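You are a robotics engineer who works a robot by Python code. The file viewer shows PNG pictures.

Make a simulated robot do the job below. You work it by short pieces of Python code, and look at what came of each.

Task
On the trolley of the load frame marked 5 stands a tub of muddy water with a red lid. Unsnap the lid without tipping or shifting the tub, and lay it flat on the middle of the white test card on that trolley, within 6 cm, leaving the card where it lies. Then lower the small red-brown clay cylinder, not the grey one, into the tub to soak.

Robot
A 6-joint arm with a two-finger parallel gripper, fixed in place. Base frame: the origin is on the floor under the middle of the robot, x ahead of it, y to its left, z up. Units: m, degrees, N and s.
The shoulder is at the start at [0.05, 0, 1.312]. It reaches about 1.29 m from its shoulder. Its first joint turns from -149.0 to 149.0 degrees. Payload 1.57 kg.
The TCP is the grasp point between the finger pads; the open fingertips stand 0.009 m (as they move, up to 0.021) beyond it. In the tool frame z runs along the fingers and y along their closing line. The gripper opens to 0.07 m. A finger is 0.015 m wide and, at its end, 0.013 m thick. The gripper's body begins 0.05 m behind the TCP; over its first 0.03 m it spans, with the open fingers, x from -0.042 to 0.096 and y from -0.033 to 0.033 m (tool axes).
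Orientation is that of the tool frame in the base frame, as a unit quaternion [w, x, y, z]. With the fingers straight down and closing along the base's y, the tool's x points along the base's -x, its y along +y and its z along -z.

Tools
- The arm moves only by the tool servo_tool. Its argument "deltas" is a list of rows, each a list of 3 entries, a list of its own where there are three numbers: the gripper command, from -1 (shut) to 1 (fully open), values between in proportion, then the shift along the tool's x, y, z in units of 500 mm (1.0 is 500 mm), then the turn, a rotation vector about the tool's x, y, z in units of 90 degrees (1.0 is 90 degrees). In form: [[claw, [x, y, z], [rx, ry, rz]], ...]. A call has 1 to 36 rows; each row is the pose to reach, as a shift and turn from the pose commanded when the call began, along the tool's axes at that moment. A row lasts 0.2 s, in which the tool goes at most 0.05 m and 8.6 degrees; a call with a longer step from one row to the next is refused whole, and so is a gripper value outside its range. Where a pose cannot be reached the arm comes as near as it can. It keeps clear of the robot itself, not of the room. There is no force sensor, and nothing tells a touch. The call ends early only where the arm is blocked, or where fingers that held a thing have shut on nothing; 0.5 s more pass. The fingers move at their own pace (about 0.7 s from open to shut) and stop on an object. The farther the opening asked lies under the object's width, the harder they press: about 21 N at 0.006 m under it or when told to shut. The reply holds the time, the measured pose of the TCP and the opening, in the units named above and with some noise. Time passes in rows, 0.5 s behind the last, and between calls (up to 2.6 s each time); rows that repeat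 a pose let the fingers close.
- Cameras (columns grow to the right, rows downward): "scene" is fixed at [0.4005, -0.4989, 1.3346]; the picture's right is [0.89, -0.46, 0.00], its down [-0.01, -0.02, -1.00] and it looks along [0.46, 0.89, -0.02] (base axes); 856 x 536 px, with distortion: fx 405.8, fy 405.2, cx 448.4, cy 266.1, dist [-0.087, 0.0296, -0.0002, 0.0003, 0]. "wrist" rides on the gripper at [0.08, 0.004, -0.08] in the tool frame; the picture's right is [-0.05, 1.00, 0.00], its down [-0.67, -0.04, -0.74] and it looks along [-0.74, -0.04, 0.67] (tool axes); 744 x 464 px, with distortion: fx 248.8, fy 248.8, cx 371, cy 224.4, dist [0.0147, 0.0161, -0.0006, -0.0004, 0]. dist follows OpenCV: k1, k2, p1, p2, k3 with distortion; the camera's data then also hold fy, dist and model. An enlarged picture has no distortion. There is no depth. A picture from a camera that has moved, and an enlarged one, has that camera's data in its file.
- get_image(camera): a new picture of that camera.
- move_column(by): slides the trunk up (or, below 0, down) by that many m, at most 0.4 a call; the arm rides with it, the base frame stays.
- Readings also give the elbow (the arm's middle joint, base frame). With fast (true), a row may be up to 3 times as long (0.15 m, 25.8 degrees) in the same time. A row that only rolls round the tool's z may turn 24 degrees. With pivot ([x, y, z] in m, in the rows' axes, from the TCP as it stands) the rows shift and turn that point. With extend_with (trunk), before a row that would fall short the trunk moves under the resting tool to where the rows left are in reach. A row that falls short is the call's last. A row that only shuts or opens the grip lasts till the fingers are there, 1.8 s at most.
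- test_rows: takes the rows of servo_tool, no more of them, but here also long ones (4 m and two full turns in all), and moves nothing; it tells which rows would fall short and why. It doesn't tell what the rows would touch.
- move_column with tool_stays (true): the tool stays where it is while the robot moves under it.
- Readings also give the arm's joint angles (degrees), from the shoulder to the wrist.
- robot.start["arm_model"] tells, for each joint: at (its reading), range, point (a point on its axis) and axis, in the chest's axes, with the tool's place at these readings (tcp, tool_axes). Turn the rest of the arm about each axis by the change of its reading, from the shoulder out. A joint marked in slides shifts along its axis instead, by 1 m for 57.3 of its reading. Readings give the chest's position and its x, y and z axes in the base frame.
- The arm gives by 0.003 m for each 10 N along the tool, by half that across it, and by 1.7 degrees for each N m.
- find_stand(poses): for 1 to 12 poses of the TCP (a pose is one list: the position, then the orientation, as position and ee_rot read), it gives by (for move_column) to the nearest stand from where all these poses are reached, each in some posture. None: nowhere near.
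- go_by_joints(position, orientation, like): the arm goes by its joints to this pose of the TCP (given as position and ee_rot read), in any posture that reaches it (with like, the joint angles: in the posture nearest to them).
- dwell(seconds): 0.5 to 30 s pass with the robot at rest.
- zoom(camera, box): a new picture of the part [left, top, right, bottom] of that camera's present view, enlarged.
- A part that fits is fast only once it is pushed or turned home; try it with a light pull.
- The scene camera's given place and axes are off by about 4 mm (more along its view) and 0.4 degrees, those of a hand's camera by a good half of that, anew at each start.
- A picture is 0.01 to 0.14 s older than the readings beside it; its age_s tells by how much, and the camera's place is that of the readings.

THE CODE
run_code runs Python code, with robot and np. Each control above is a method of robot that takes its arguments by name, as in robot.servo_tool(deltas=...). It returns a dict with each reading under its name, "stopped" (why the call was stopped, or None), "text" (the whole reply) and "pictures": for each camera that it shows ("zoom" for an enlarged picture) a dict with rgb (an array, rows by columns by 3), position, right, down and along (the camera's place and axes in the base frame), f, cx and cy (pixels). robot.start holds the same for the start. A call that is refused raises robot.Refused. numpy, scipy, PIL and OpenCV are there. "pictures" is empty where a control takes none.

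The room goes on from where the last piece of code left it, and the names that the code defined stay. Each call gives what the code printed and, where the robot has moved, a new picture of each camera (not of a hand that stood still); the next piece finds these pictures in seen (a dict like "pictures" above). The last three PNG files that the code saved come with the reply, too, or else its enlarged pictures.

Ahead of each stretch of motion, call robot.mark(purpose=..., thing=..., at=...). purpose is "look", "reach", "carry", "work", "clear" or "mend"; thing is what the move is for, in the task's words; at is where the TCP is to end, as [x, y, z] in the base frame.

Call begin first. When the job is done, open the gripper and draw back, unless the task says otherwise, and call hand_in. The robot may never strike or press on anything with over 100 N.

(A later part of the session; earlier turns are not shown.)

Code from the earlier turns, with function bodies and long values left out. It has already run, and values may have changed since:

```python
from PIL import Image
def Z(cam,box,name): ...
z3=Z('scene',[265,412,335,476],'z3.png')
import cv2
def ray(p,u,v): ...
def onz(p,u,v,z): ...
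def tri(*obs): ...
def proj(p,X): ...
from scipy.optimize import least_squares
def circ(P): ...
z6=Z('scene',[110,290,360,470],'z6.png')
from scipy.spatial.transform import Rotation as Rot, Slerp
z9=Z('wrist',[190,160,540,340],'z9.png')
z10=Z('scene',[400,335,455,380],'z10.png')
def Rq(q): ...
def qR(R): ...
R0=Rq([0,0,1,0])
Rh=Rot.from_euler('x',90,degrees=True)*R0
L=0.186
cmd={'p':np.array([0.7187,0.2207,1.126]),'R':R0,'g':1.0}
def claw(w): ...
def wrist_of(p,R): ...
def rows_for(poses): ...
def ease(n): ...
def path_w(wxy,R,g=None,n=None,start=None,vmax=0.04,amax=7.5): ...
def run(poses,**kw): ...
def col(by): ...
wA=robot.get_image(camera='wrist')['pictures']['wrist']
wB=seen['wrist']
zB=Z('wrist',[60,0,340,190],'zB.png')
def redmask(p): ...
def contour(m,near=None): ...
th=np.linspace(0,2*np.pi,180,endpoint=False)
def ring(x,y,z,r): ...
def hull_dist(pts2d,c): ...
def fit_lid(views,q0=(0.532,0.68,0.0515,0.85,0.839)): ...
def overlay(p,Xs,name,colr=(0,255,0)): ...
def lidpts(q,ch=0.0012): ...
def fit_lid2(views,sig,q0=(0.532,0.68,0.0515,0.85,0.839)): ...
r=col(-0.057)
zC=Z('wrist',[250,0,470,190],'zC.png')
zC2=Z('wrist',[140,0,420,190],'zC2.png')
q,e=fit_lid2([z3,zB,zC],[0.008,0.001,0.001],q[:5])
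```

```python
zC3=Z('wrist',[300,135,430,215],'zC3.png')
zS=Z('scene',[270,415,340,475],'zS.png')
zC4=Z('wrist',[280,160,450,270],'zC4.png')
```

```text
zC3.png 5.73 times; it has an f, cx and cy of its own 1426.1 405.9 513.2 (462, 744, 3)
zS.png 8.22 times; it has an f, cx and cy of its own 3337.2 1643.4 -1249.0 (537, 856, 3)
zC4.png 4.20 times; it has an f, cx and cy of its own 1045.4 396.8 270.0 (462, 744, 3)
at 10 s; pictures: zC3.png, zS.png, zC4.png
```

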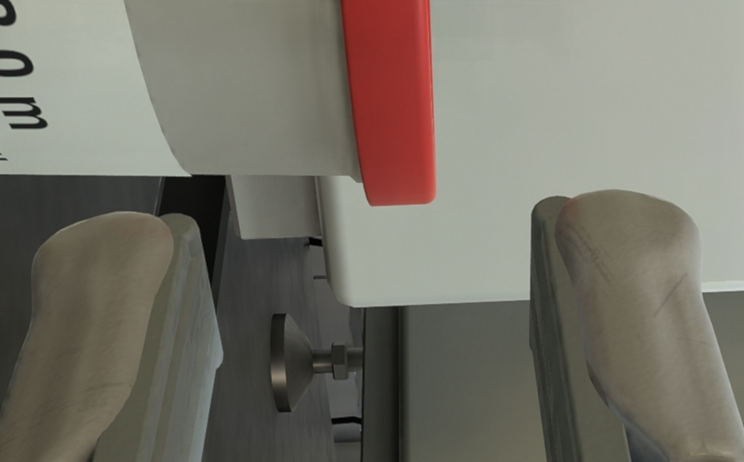

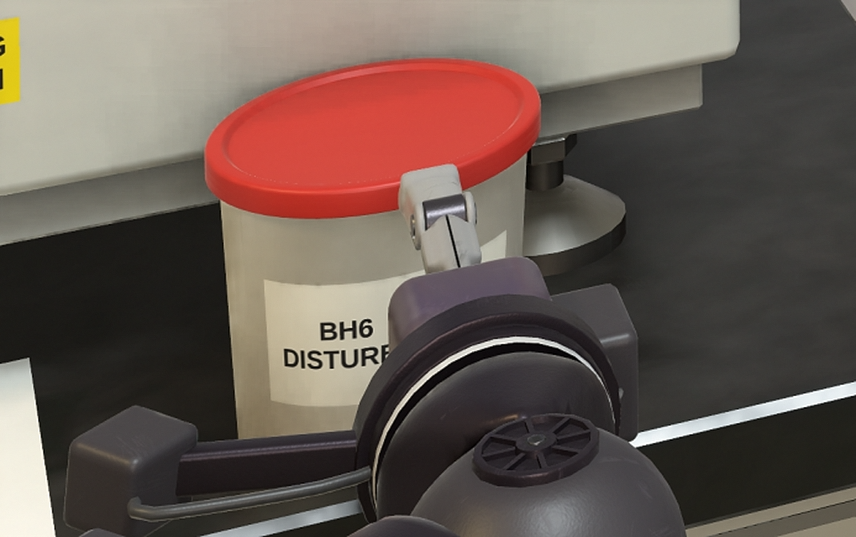

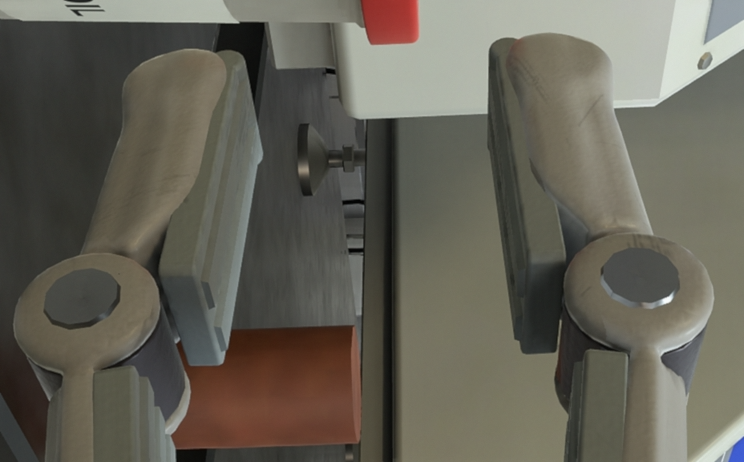

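```python
def camray(p,u,v): return np.array([(u-p['cx'])/p['f'],(v-p['cy'])/p['f'],1.0])
w0=robot.start['pictures']['wrist']
Rct=R0.inv().as_matrix()@np.array([w0['right'],w0['down'],w0['along']]).T
tct=R0.inv().apply(w0['position']-np.array(robot.start['position']))
print(Rct,tct)
Rc=Rq(r['ee_rot'])
print(Rc.inv().apply(zC['position']-np.array(r['position'])), [z['position'] for z in (zC,zC2,zC3,zC4)])
def onx(p,u,v,x):
    d=Rct@camray(p,u,v);return tct+d*(x-tct[0])/d[0]
print('near tip now',onx(zC3,197,218,0.0075),onx(zC3,532,202,0.0075))
print('far tip now',onx(zC3,223,362,-0.0075),onx(zC3,530,345,-0.0075))
print('near tip open',onx(z9,196,103,0.0075),onx(z9,541,87,0.0075))
print('far tip open',onx(z9,217,156,-0.0075),onx(z9,530,141,-0.0075))
for x in (0.008,0.009,0.01,0.011,0.012):
    a,b,c,d=onx(zC4,82,297,x),onx(zC4,641,277,x),onx(z9,78,249,x),onx(z9,659,230,x)
    print(x,'pins',a,b,c,d,(d-c)[1]-(b-a)[1], 0.0695-0.0273)
```

```text
[[-0.0535 -0.6665 -0.7437]
 [ 0.9986 -0.0344 -0.0409]
 [ 0.0018 -0.7447  0.6673]] [ 0.0824  0.0011 -0.081 ]
[ 0.0805  0.0041 -0.0823] [array([0.4497, 0.4755, 0.8588]), array([0.4497, 0.4755, 0.8588]), array([0.4497, 0.4755, 0.8588]), array([0.4497, 0.4755, 0.8588])]
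near tip now [ 0.0075 -0.0215  0.0219] [0.0075 0.0079 0.0221]
far tip now [-0.0075 -0.0212  0.0197] [-0.0075  0.0078  0.0204]
near tip open [ 0.0075 -0.0446  0.0098] [0.0075 0.0309 0.0104]
far tip open [-0.0075 -0.0439  0.0079] [-0.0075  0.0306  0.0091]
0.008 pins [ 0.008  -0.0331 -0.0163] [ 0.008   0.0199 -0.0162] [ 0.008  -0.056  -0.0288] [ 0.008   0.0427 -0.0284] 0.04570507462378941 0.0422
0.009 pins [ 0.009  -0.0327 -0.0172] [ 0.009   0.0196 -0.017 ] [ 0.009  -0.0552 -0.0295] [ 0.009   0.0422 -0.0291] 0.045090759104652454 0.0422
0.01 pins [ 0.01   -0.0322 -0.0181] [ 0.01    0.0194 -0.0179] [ 0.01   -0.0544 -0.0302] [ 0.01    0.0416 -0.0298] 0.044476443585515515 0.0422
0.011 pins [ 0.011  -0.0317 -0.0189] [ 0.011   0.0191 -0.0188] [ 0.011  -0.0537 -0.0309] [ 0.011   0.0411 -0.0305] 0.04386212806637855 0.0422
0.012 pins [ 0.012  -0.0313 -0.0198] [ 0.012   0.0189 -0.0197] [ 0.012  -0.0529 -0.0316] [ 0.012   0.0405 -0.0312] 0.04324781254724161 0.0422
at 10 s; pictures: none, as the robot has not moved
```

```python
def ony(p,u,v,y):
    o,d=ray(p,u,v);return o+d*(y-o[1])/d[1]
def crop(p,box,s,name):
    im=Image.fromarray(p['rgb']).crop(box);im=im.resize((im.width*s,im.height*s),Image.BICUBIC);im.save(name)
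crop(zS,(370,140,510,280),6,'c1.png')
def fit_one(p,fix,q0,mask=None):
    c=contour(redmask(p))
    if mask: c=c[mask(c)]
    free=[i for i in range(5) if i not in fix]
    def f(v):
        qq=np.array(q0[:5],float);qq[free]=v
        return hull_dist(proj(p,lidpts(qq)),c)+0.5
    r=least_squares(f,np.array(q0)[free],x_scale=0.001,jac='3-point',loss='soft_l1')
    qq=np.array(q0[:5],float);qq[free]=r.x
    return qq,np.sqrt(np.mean(r.fun**2))
print(fit_one(z3,[1],q))
print(fit_one(zB,[2],q))
print('tip',ony(zS,430,168,0.575),'knuckle',ony(zS,444,214,0.541))
print('start far finger',ony(z10,311,352,0.2195+0.035),'near',ony(z10,502,470,0.2195-0.045))
```

```text
(array([0.5307, 0.6657, 0.0517, 0.8577, 0.8494]), np.float64(0.4802180116288425))
(array([0.5212, 0.6641, 0.0514, 0.8583, 0.8501]), np.float64(0.7873138961021866))
tip [0.5364 0.575  0.8771] knuckle [0.5359 0.541  0.8769]
start far finger [0.7198 0.2545 1.1164] near [0.7184 0.1745 1.1169]
at 10 s; pictures: c1.png
```

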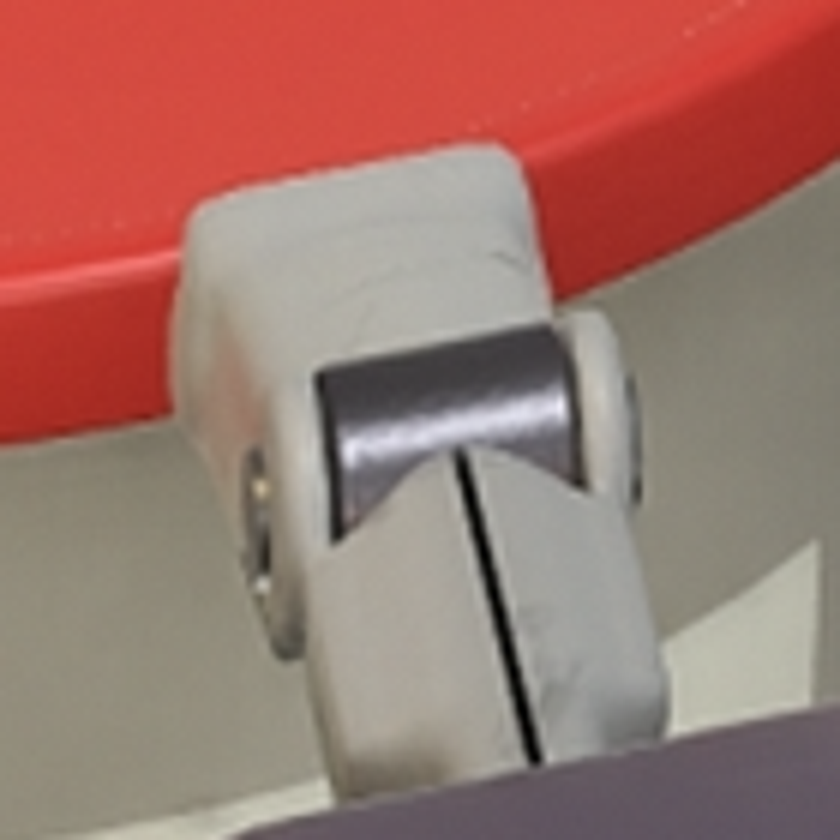

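```python
print(fit_one(zC3,[0,2],q), fit_one(zC,[0,2],q))
def path_t(xy,R=None,g=None,n=None,start=None,**kw):
    R=(start[1] if start else cmd['R']) if R is None else R
    w=np.array(xy[:2])-L*R.as_matrix()[:2,2]
    return path_w(w,R,g,n,start,**kw)
P=path_t([cmd['p'][0]-0.006,cmd['p'][1]+0.030],g=claw(0.020),n=5)
r=run(P)
zD=Z('wrist',[250,0,470,215],'zD.png')
zD3=Z('wrist',[300,150,430,230],'zD3.png')
zDS=Z('scene',[270,415,340,475],'zDS.png')
print(zD['position'])
```

```text
(array([0.5216, 0.6642, 0.0514, 0.8566, 0.8482]), np.float64(0.4795201981489887)) (array([0.5216, 0.6646, 0.0514, 0.8564, 0.8482]), np.float64(0.32925362369681727))
clock: 11.9
position: [0.5242, 0.5886, 0.8552]
ee_rot: [-0.002, -0.001, 0.707, 0.707]
width: 0.0204
joint angles: [-40.3, 0.0, 4.7, 3.4, 90.0, -49.9, 0.0]
elbow: [0.4448, 0.3366, 0.8572]
joints allow a turn about the tool's z of: [170.0, -170.0]
trunk travel left (down, up): [-0.35, 0.62]
chest position: [0.0003, 0.0006, 0.8548]
chest axes: [[1.0, 0.0, 0.0001], [0.0, 1.0, 0.0], [-0.0001, 0.0, 1.0]]
stopped None cmd [0.526 0.59  0.855]
zD.png 2.20 times; it has an f, cx and cy of its own 546.9 395.6 482.2 (462, 744, 3)
zD3.png 5.73 times; it has an f, cx and cy of its own 1425.1 406.1 427.6 (462, 744, 3)
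zDS.png 8.22 times; it has an f, cx and cy of its own 3337.2 1643.4 -1249.0 (537, 856, 3)
[0.4428 0.5073 0.8584]
at 12 s; pictures: scene, wrist, zD.png, zD3.png, zDS.png
```

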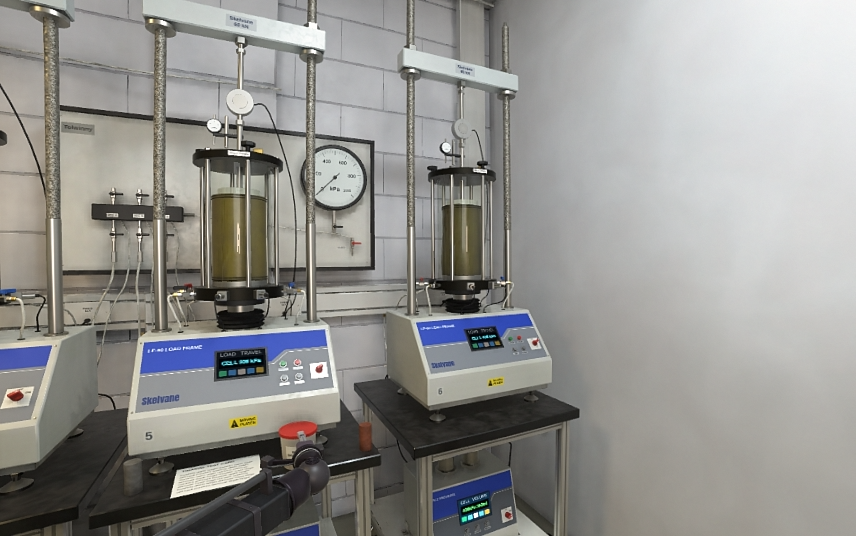

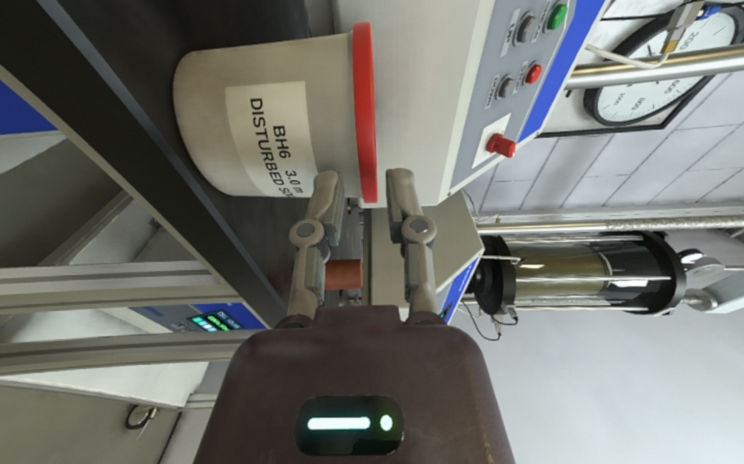

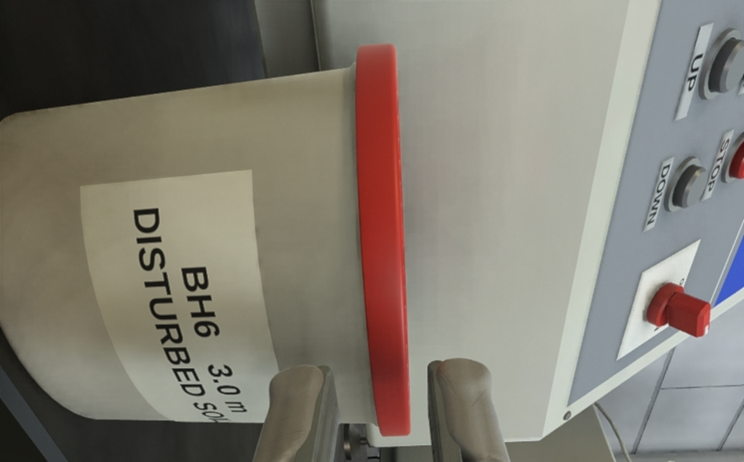

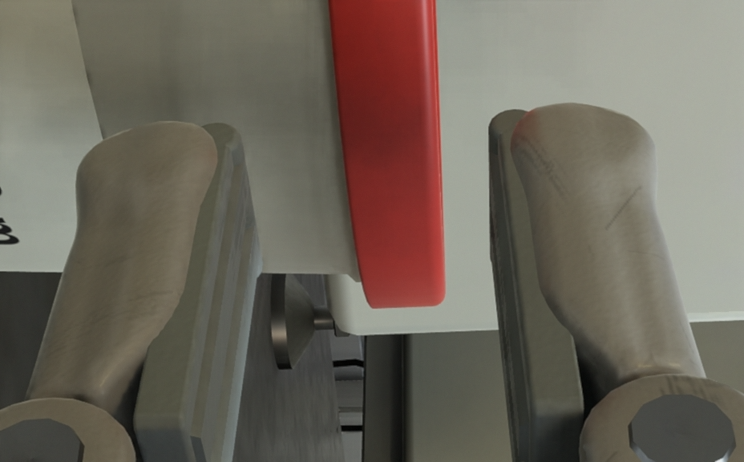

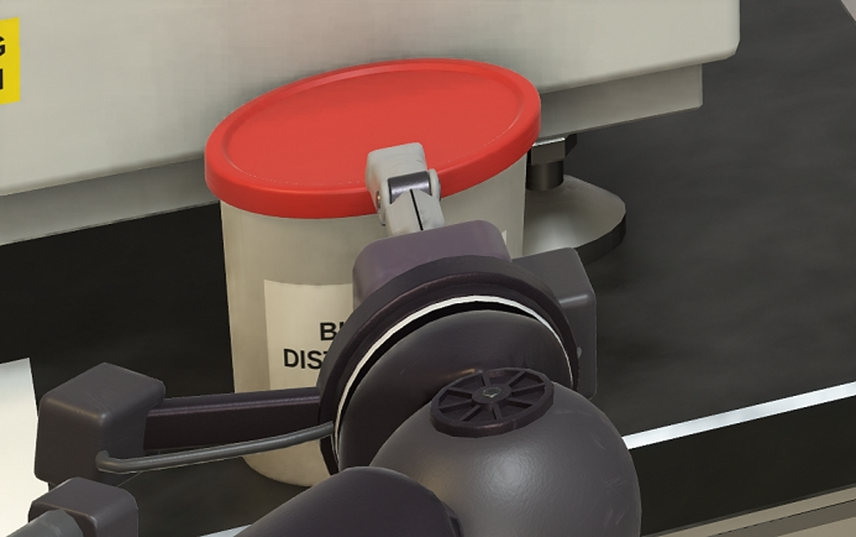

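```python
for Rl in (0.0514,0.0518,0.0522):
    qq=q[:5].copy();qq[2]=Rl
    qD,e=fit_one(zD,[2],qq);qB_,e2=fit_one(zB,[2],qq)
    print(Rl,'D rel cam',qD[:2]-zD['position'][:2],qD[3:]-zD['position'][2],e,'abs',qD,'B abs',qB_)
print('scene tip',ony(zDS,396,146,0.606),'knuckle',ony(zDS,409,188,0.572))
qq=q[:5].copy();qq[1]=0.671
print('scene lid',fit_one(z3,[1],qq))
for nm,(u,v) in dict(nl=(238,130),nu=(491,117),fl=(262,270),fu=(490,258)).items():
    o,d=ray(zD3,u,v);print(nm,d/d[0])
crop(zD3,(150,90,330,300),4,'c1.png');crop(zD3,(440,80,620,290),4,'c2.png');crop(zDS,(340,120,480,260),6,'c3.png')
```

```text
0.0514 D rel cam [0.0788 0.16  ] [-0.002  -0.0103] 0.39365316382062066 abs [0.5216 0.6673 0.0514 0.8564 0.8481] B abs [0.5212 0.6639 0.0514 0.8583 0.8502]
0.0518 D rel cam [0.0794 0.1612] [-0.002  -0.0104] 0.3921714653569732 abs [0.5222 0.6685 0.0518 0.8564 0.848 ] B abs [0.5217 0.6654 0.0518 0.8578 0.8497]
0.0522 D rel cam [0.08   0.1625] [-0.002  -0.0105] 0.39073687167060567 abs [0.5228 0.6698 0.0522 0.8564 0.8479] B abs [0.5223 0.6668 0.0522 0.8574 0.8491]
scene tip [0.5302 0.606  0.873 ] knuckle [0.5299 0.572  0.8735]
scene lid (array([0.5313, 0.671 , 0.052 , 0.8555, 0.8472]), np.float64(0.4793960985588338))
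nl [ 1.      1.3819 -0.2503]
nu [1.     1.3862 0.0472]
fl [ 1.      1.1332 -0.2049]
fu [1.     1.1381 0.0363]
at 12 s; pictures: c1.png, c2.png, c3.png
```

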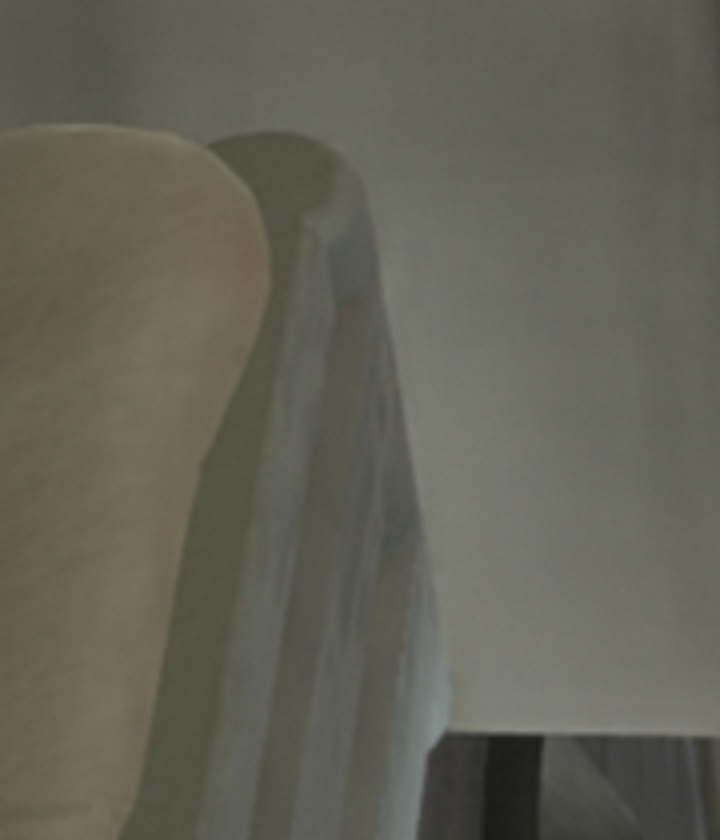

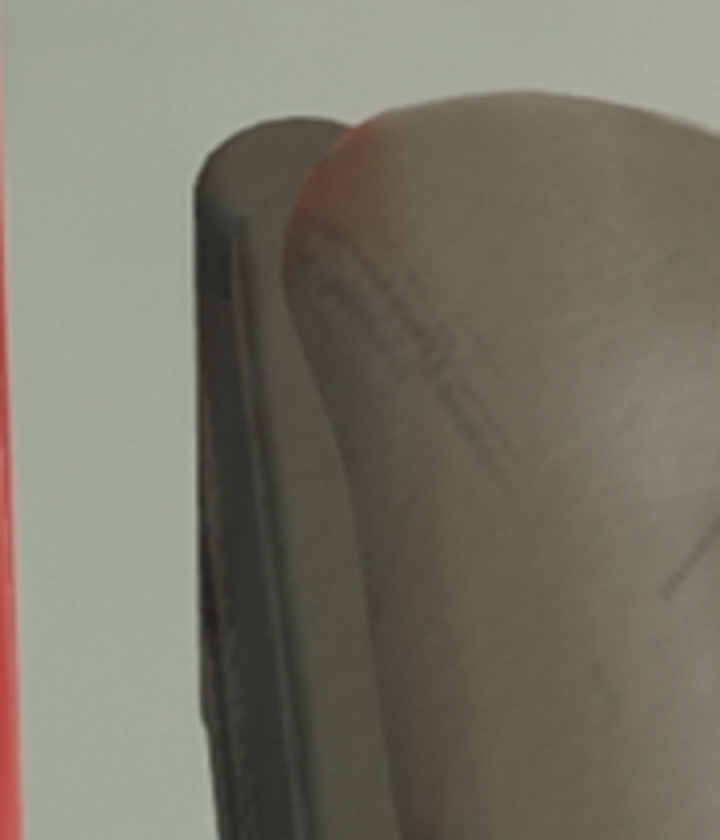

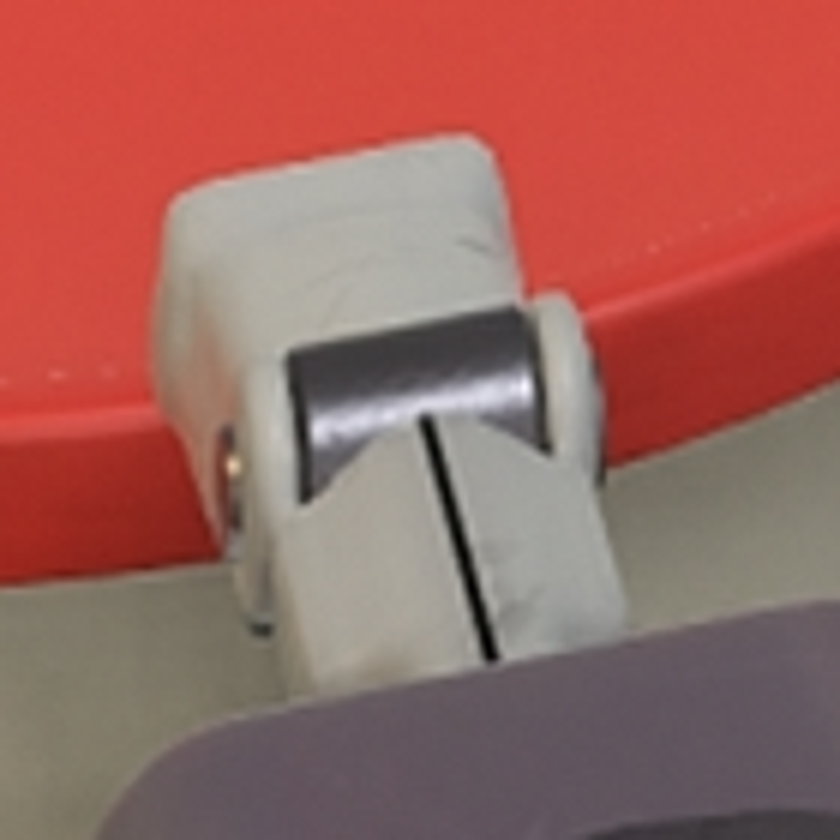

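```python
Rg=Rot.from_euler('x',0.25,degrees=True)*Rh
P=path_t([cmd['p'][0]+0.0005,cmd['p'][1]+0.0147],R=Rg,g=claw(0.016),n=6)
r=run(P)
zE=Z('wrist',[250,0,470,230],'zE.png')
zE3=Z('wrist',[300,150,430,230],'zE3.png')
zES=Z('scene',[270,415,340,475],'zES.png')
qq=q[:5].copy();qq[2]=0.052
qE,e=fit_one(zE,[2],qq);print('rel cam',qE[:2]-zE['position'][:2],qE[3:]-zE['position'][2],e)
qq[1]=0.671;qq[0]=0.531;qq[3]=0.8555;qq[4]=0.847
mk=lambda c:(c[:,0]<330)|(c[:,0]>490)|(c[:,1]<100)
for p in (zS,zDS,zES): print(fit_one(p,[2,3,4],qq,mk))
```

```text
clock: 13.2
position: [0.524, 0.6031, 0.8548]
ee_rot: [-0.002, -0.001, 0.706, 0.708]
width: 0.0172
joint angles: [-41.3, 0.0, 5.0, 3.7, 90.1, -48.9, -0.1]
elbow: [0.4504, 0.3493, 0.8531]
joints allow a turn about the tool's z of: [170.0, -170.0]
trunk travel left (down, up): [-0.35, 0.62]
chest position: [0.0003, 0.0006, 0.8548]
chest axes: [[1.0, 0.0, 0.0001], [0.0, 1.0, 0.0], [-0.0001, 0.0, 1.0]]
stopped None cmd [0.5265 0.6047 0.8558]
zE.png 2.05 times; it has an f, cx and cy of its own 510.5 394.1 450.1 (462, 744, 3)
zE3.png 5.73 times; it has an f, cx and cy of its own 1425.1 406.1 427.6 (462, 744, 3)
zES.png 8.22 times; it has an f, cx and cy of its own 3337.2 1643.4 -1249.0 (537, 856, 3)
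rel cam [0.0795 0.1478] [-0.0024 -0.0107] 1.1437021645428056
(array([0.5314, 0.671 , 0.052 , 0.8555, 0.847 ]), np.float64(0.4987174976822242))
(array([0.5314, 0.671 , 0.052 , 0.8555, 0.847 ]), np.float64(0.5022782151380488))
(array([0.5314, 0.6711, 0.052 , 0.8555, 0.847 ]), np.float64(0.5012551302578537))
at 13 s; pictures: scene, wrist, zE.png, zE3.png, zES.png
```

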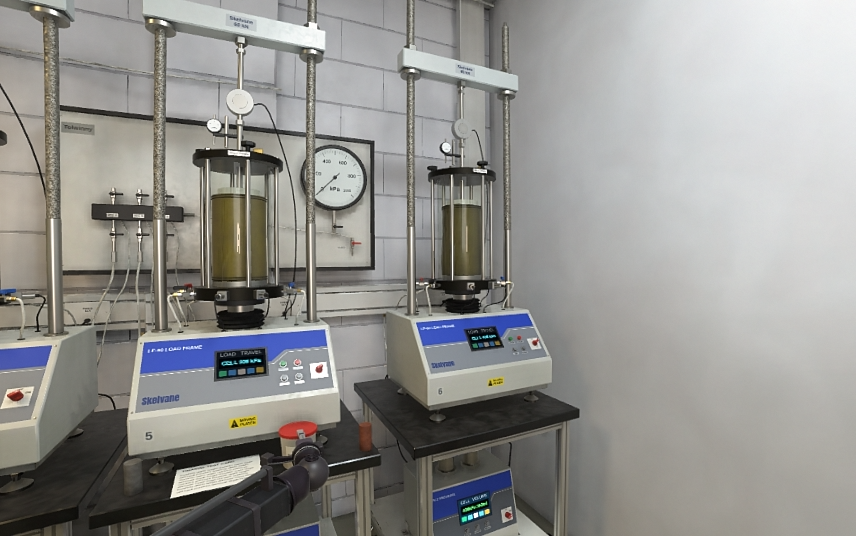

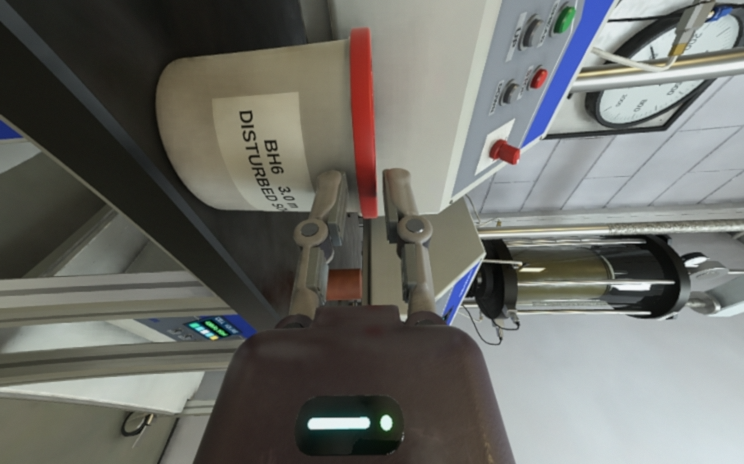

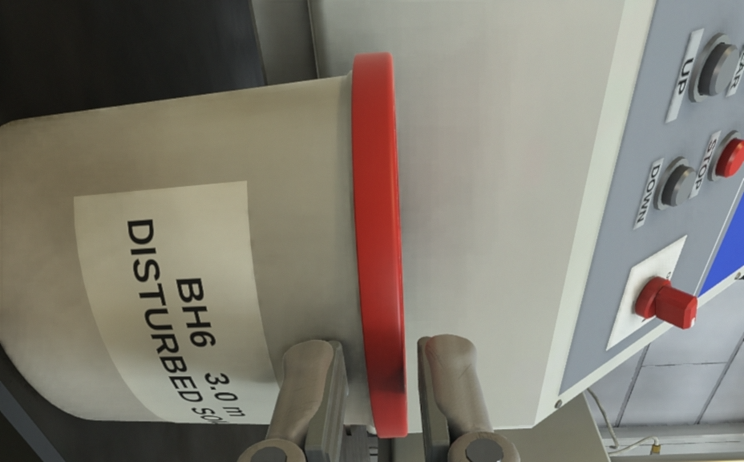

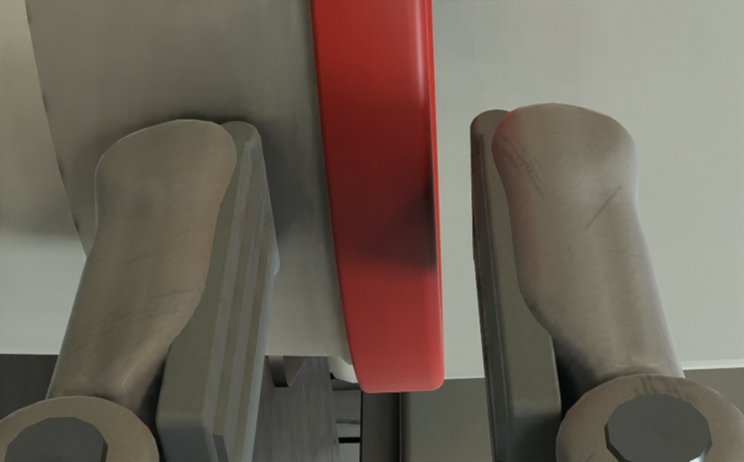

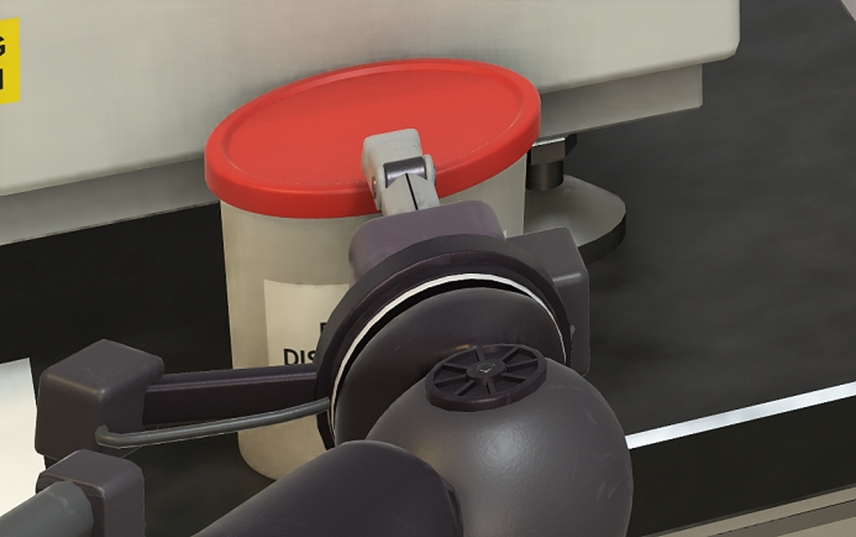

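```python
def relcam(p):
    qq=np.array([p['position'][0]+0.0795,p['position'][1]+0.147,0.052,p['position'][2]-0.002,p['position'][2]-0.0105])
    qE,e=fit_one(p,[2],qq,lambda c:(c[:,1]<340)|(c[:,1]>410))
    print('rel cam',qE[:2]-p['position'][:2],qE[3:]-p['position'][2],e)
relcam(zE)
P=path_t([cmd['p'][0],cmd['p'][1]+0.0013],n=2)
r=run(P)
zF=Z('wrist',[250,0,470,230],'zF.png')
zF3=Z('wrist',[300,150,430,230],'zF3.png')
zFS=Z('scene',[270,415,340,475],'zFS.png')
relcam(zF)
print(fit_one(zFS,[2,3,4],qq,mk))
```

```text
rel cam [0.0795 0.1478] [-0.0023 -0.0107] 0.4264730329104602
clock: 14.5
position: [0.5244, 0.6036, 0.855]
ee_rot: [-0.001, 0.0, 0.706, 0.708]
width: 0.0156
joint angles: [-41.3, 0.0, 5.0, 3.7, 90.2, -48.9, -0.1]
elbow: [0.4506, 0.3528, 0.8557]
joints allow a turn about the tool's z of: [170.0, -170.0]
trunk travel left (down, up): [-0.35, 0.62]
chest position: [0.0003, 0.0005, 0.8547]
chest axes: [[1.0, 0.0, 0.0001], [0.0, 1.0, 0.0001], [-0.0001, -0.0001, 1.0]]
stopped None cmd [0.5265 0.606  0.8558]
zF.png 2.05 times; it has an f, cx and cy of its own 510.5 394.1 450.1 (462, 744, 3)
zF3.png 5.73 times; it has an f, cx and cy of its own 1425.1 406.1 427.6 (462, 744, 3)
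zFS.png 8.22 times; it has an f, cx and cy of its own 3337.2 1643.4 -1249.0 (537, 856, 3)
rel cam [0.0793 0.1478] [-0.0026 -0.011 ] 0.46064568854711296
(array([0.5315, 0.6716, 0.052 , 0.8555, 0.847 ]), np.float64(0.48229695682650187))
at 15 s; pictures: scene, wrist, zF.png, zF3.png, zFS.png
```

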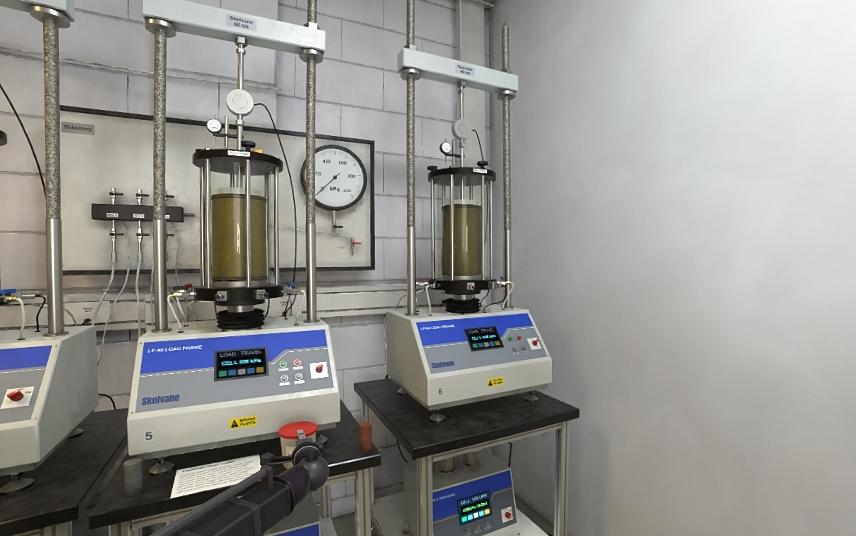

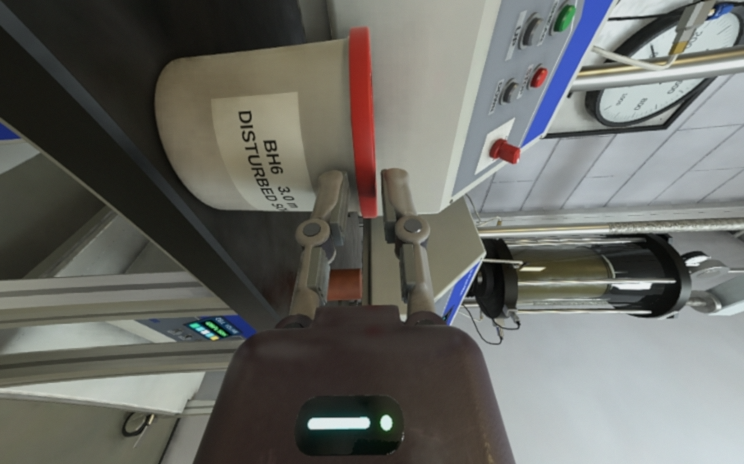

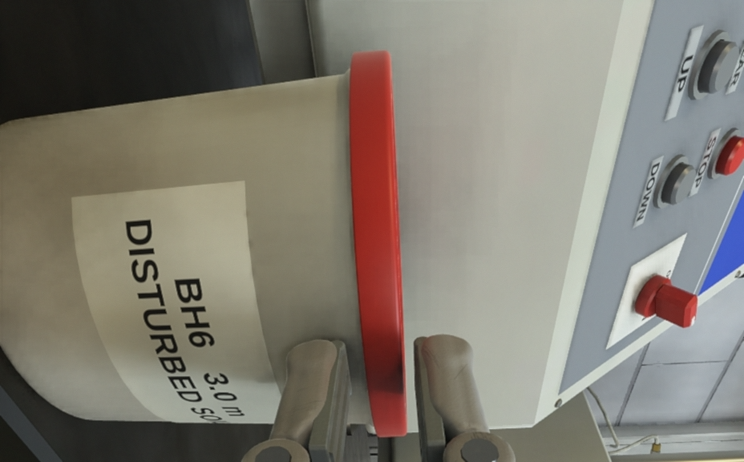

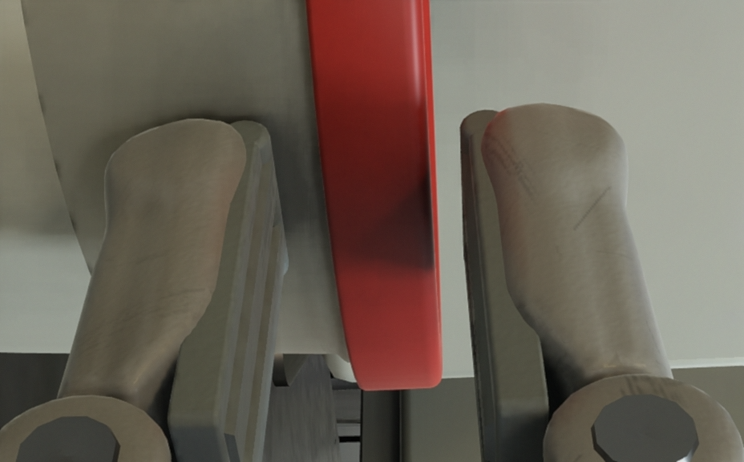

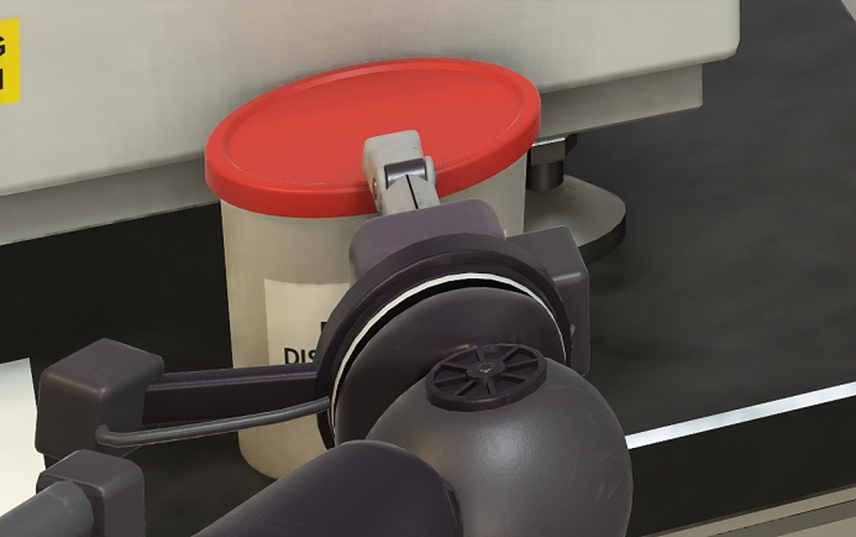

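```python
r=run([(cmd['p'],cmd['R'],claw(0.010)),(cmd['p'],cmd['R'],-1.0)])
def look(tag):
    a=Z('wrist',[140,0,470,230],tag+'.png')
    b=Z('wrist',[300,150,430,230],tag+'3.png')
    c=Z('scene',[270,415,340,475],tag+'S.png')
    return a,b,c
zG,zG3,zGS=look('zG')
relcam(zG)
print(fit_one(zGS,[2,3,4],qq,mk))
```

```text
clock: 15.5
position: [0.5237, 0.6024, 0.8557]
ee_rot: [-0.002, 0.001, 0.705, 0.709]
width: 0.0097
joint angles: [-41.3, 0.0, 5.0, 3.7, 90.4, -48.7, -0.1]
elbow: [0.4497, 0.3513, 0.8535]
joints allow a turn about the tool's z of: [170.0, -170.0]
trunk travel left (down, up): [-0.35, 0.62]
chest position: [0.0002, 0.0002, 0.8548]
chest axes: [[1.0, 0.0, 0.0003], [0.0, 1.0, 0.0005], [-0.0003, -0.0005, 1.0]]
stopped None cmd [0.5265 0.606  0.8558]
zG.png 2.06 times; it has an f, cx and cy of its own 511.8 502.3 450.1 (462, 744, 3)
zG3.png 5.73 times; it has an f, cx and cy of its own 1425.1 406.1 427.6 (462, 744, 3)
zGS.png 8.22 times; it has an f, cx and cy of its own 3337.2 1643.4 -1249.0 (537, 856, 3)
rel cam [0.0797 0.1482] [-0.0032 -0.0118] 0.42236781430665865
(array([0.5315, 0.6716, 0.052 , 0.8555, 0.847 ]), np.float64(0.4927169608924603))
at 16 s; pictures: scene, wrist, zG.png, zG3.png, zGS.png
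```

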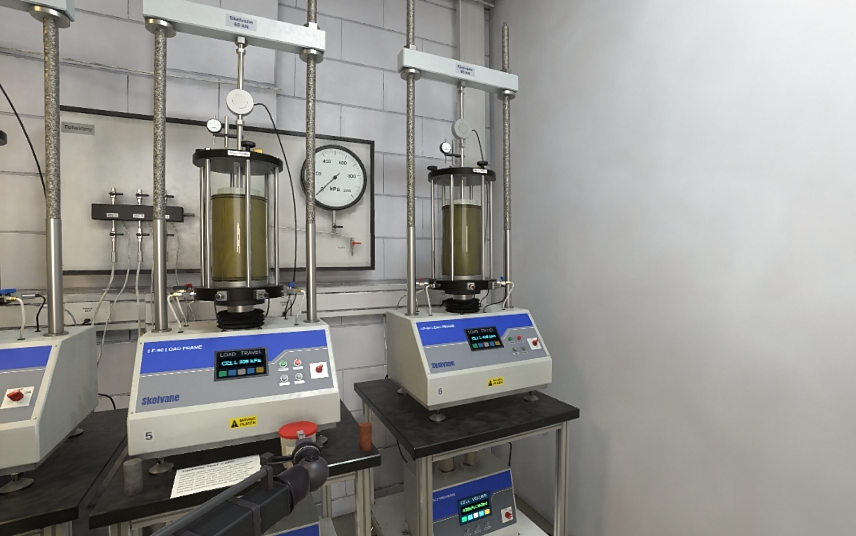

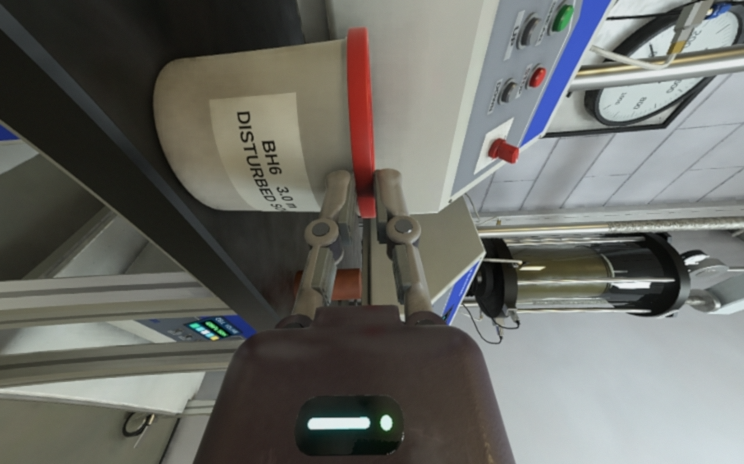

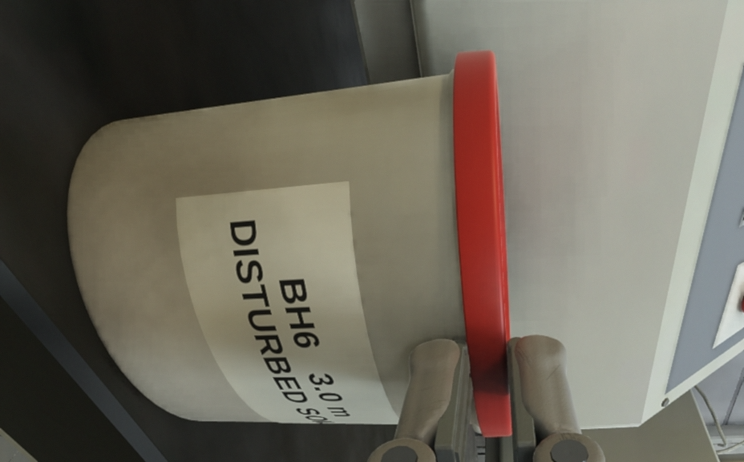

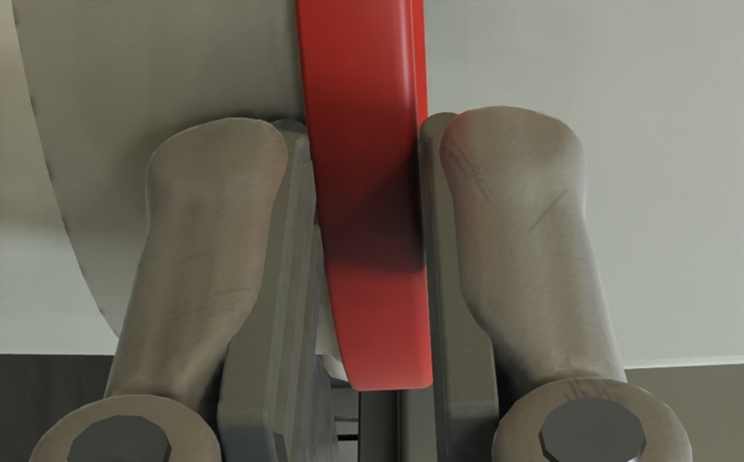

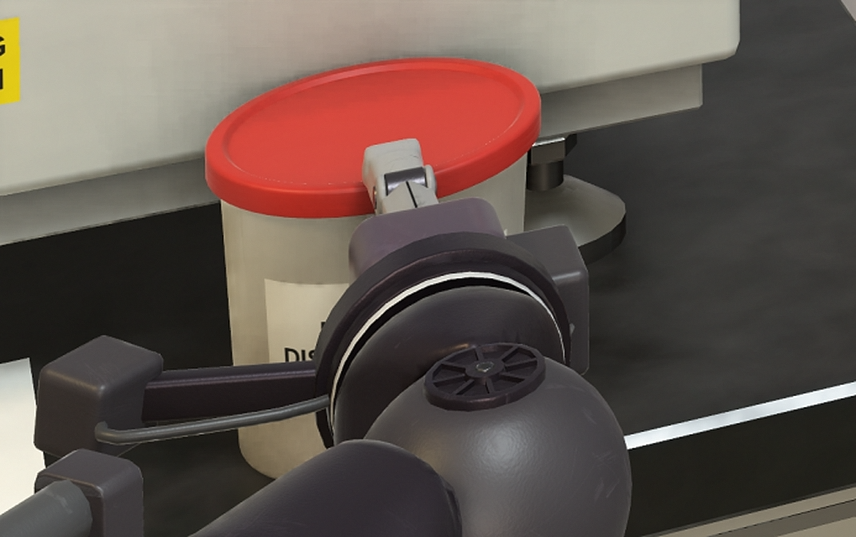

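```python
zz=Z('wrist',[335,160,395,222],'zz.png')
a=np.clip((zz['rgb']/255.)**0.6*255,0,255).astype(np.uint8)
Image.fromarray(a).crop((170,0,570,462)).resize((1000,1155),Image.BICUBIC).save('zz.png')
```

```text
zz.png 7.46 times; it has an f, cx and cy of its own 1855.8 416.5 479.4 (462, 744, 3)
at 16 s; pictures: zz.png
```

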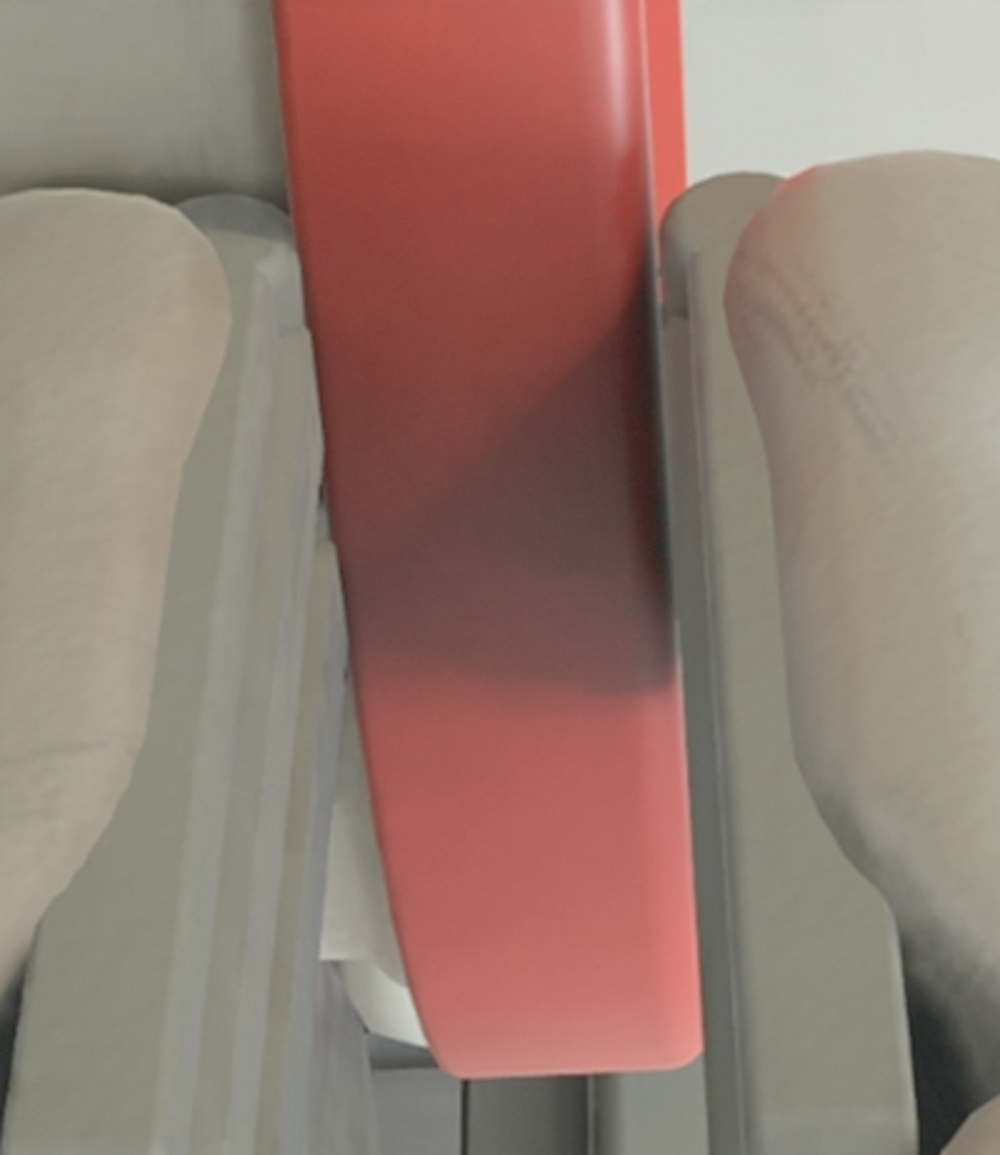

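```python
robot.mark(purpose='work',thing='red lid of the tub',at=[0.524,0.603,0.88])
r=col(0.005)
zH,zH3,zHS=look('zH')
```

```text
clock: 16.1
position: [0.5253, 0.6021, 0.8597]
ee_rot: [-0.001, 0.0, 0.709, 0.705]
width: 0.0097
joint angles: [-41.3, 0.0, 5.0, 3.7, 89.6, -48.8, 0.3]
elbow: [0.4528, 0.3502, 0.8611]
trunk travel left (down, up): [-0.355, 0.615]
chest position: [0.0009, -0.0002, 0.8619]
chest axes: [[1.0, 0.0, -0.0002], [0.0, 1.0, 0.0], [0.0002, 0.0, 1.0]]
stopped None cmd [0.5265 0.606  0.8608]
zH.png 2.06 times; it has an f, cx and cy of its own 511.8 502.3 450.1 (462, 744, 3)
zH3.png 5.73 times; it has an f, cx and cy of its own 1425.1 406.1 427.6 (462, 744, 3)
zHS.png 8.22 times; it has an f, cx and cy of its own 3337.2 1643.4 -1249.0 (537, 856, 3)
at 16 s; pictures: scene, wrist, zH.png, zH3.png, zHS.png
```

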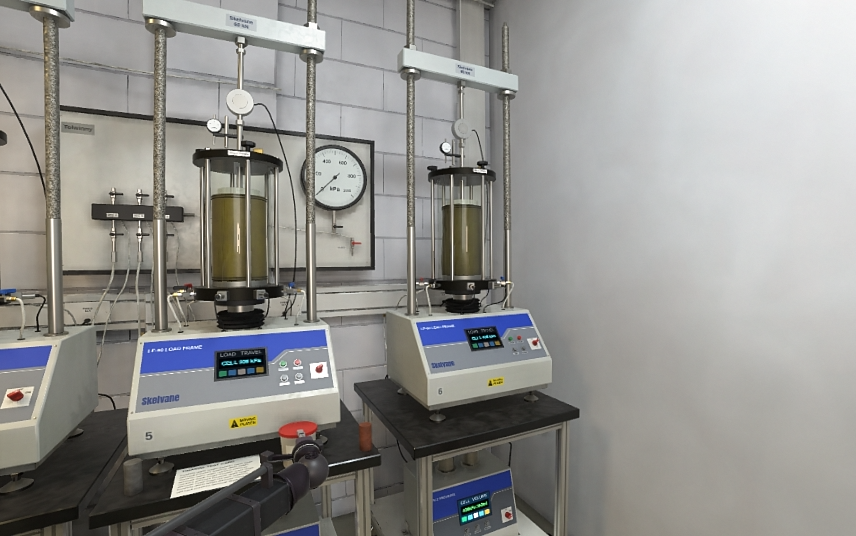

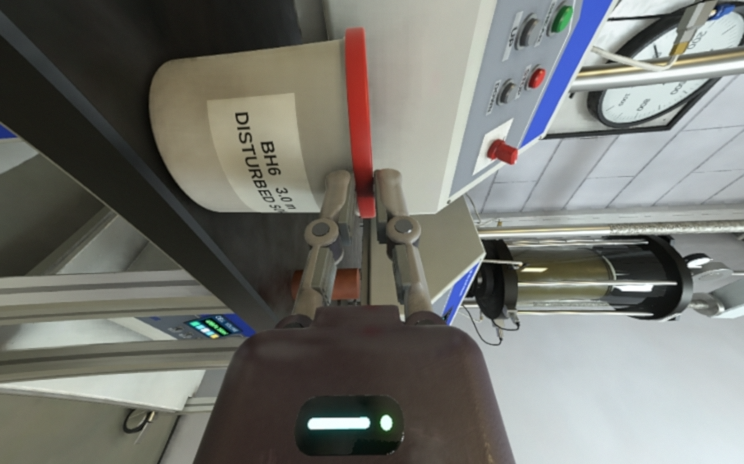

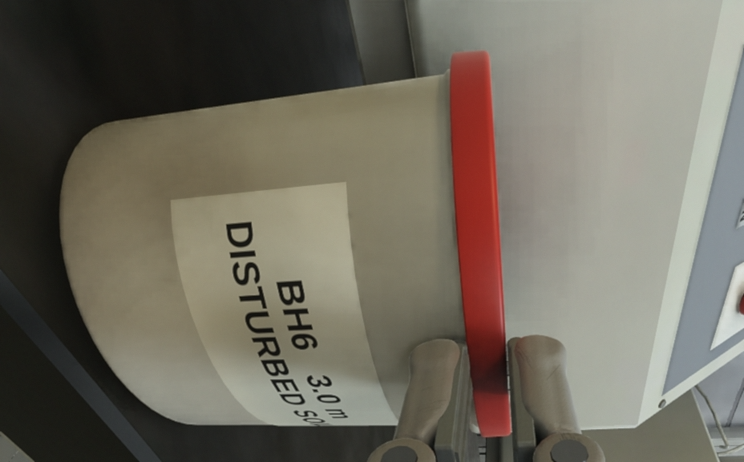

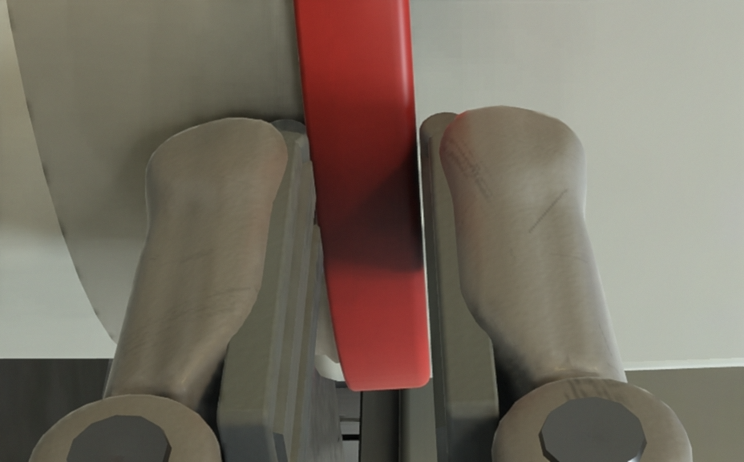

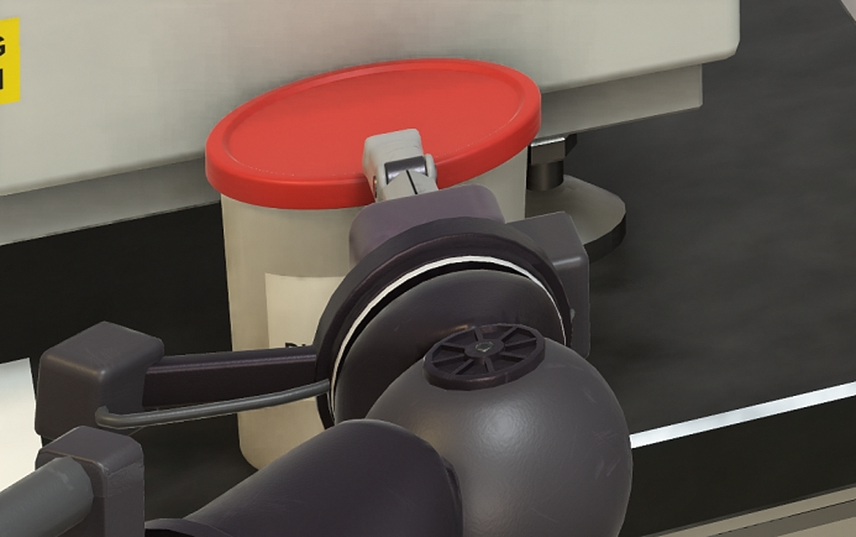

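```python
zz2=Z('wrist',[335,160,395,222],'zz.png')
def g(p): return np.clip((p['rgb']/255.)**0.6*255,0,255).astype(np.uint8)
Image.fromarray(np.hstack([g(zz)[:,230:510],g(zz2)[:,230:510]])).resize((1400,1155),Image.BICUBIC).save('zz.png')
Image.fromarray(np.hstack([zGS['rgb'][40:500,190:390],zHS['rgb'][40:500,190:390]])).resize((1000,1150),Image.BICUBIC).save('c1.png')
def track(a,b,u,v,h=12,s=14):
    A=cv2.cvtColor(a['rgb'],cv2.COLOR_RGB2GRAY).astype(np.float32);B=cv2.cvtColor(b['rgb'],cv2.COLOR_RGB2GRAY).astype(np.float32)
    T=cv2.resize(A[v-h:v+h,u-h:u+h],None,fx=8,fy=8,interpolation=cv2.INTER_CUBIC);S=cv2.resize(B[v-h-s:v+h+s,u-h-s:u+h+s],None,fx=8,fy=8,interpolation=cv2.INTER_CUBIC)
    m=cv2.matchTemplate(S,T,cv2.TM_CCOEFF_NORMED);_,mx,_,l=cv2.minMaxLoc(m)
    return l[0]/8-s,l[1]/8-s,round(mx,3)
for nm,uv in dict(label_tl=(265,279),label_bl=(272,398),lid_left=(210,185),lid_right=(535,125),lid_far=(430,60),lid_near=(320,216),tub_bot=(243,455)).items(): print(nm,track(zGS,zHS,*uv))
for nm,uv in dict(label_tl=(349,182),label_bl=(177,198),lidcorner=(458,55),bead=(445,74),BH6=(295,300)).items(): print('w',nm,track(zG,zH,*uv))
```

```text
zz.png 7.46 times; it has an f, cx and cy of its own 1855.8 416.5 479.4 (462, 744, 3)
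label_tl (0.5, -5.875, 0.991)
label_bl (-11.375, -13.625, 0.982)
lid_left (0.125, -4.625, 0.943)
lid_right (-0.25, -5.125, 0.96)
lid_far (3.0, 0.5, 0.981)
lid_near (-1.5, -8.75, 0.997)
tub_bot (0.125, -1.0, 0.995)
w label_tl (-2.875, 0.75, 0.996)
w label_bl (-5.375, 2.125, 0.993)
w lidcorner (-4.875, 0.0, 0.989)
w bead (-4.125, 0.125, 0.98)
w BH6 (-2.375, 1.625, 0.996)
at 16 s; pictures: zz.png, c1.png
```

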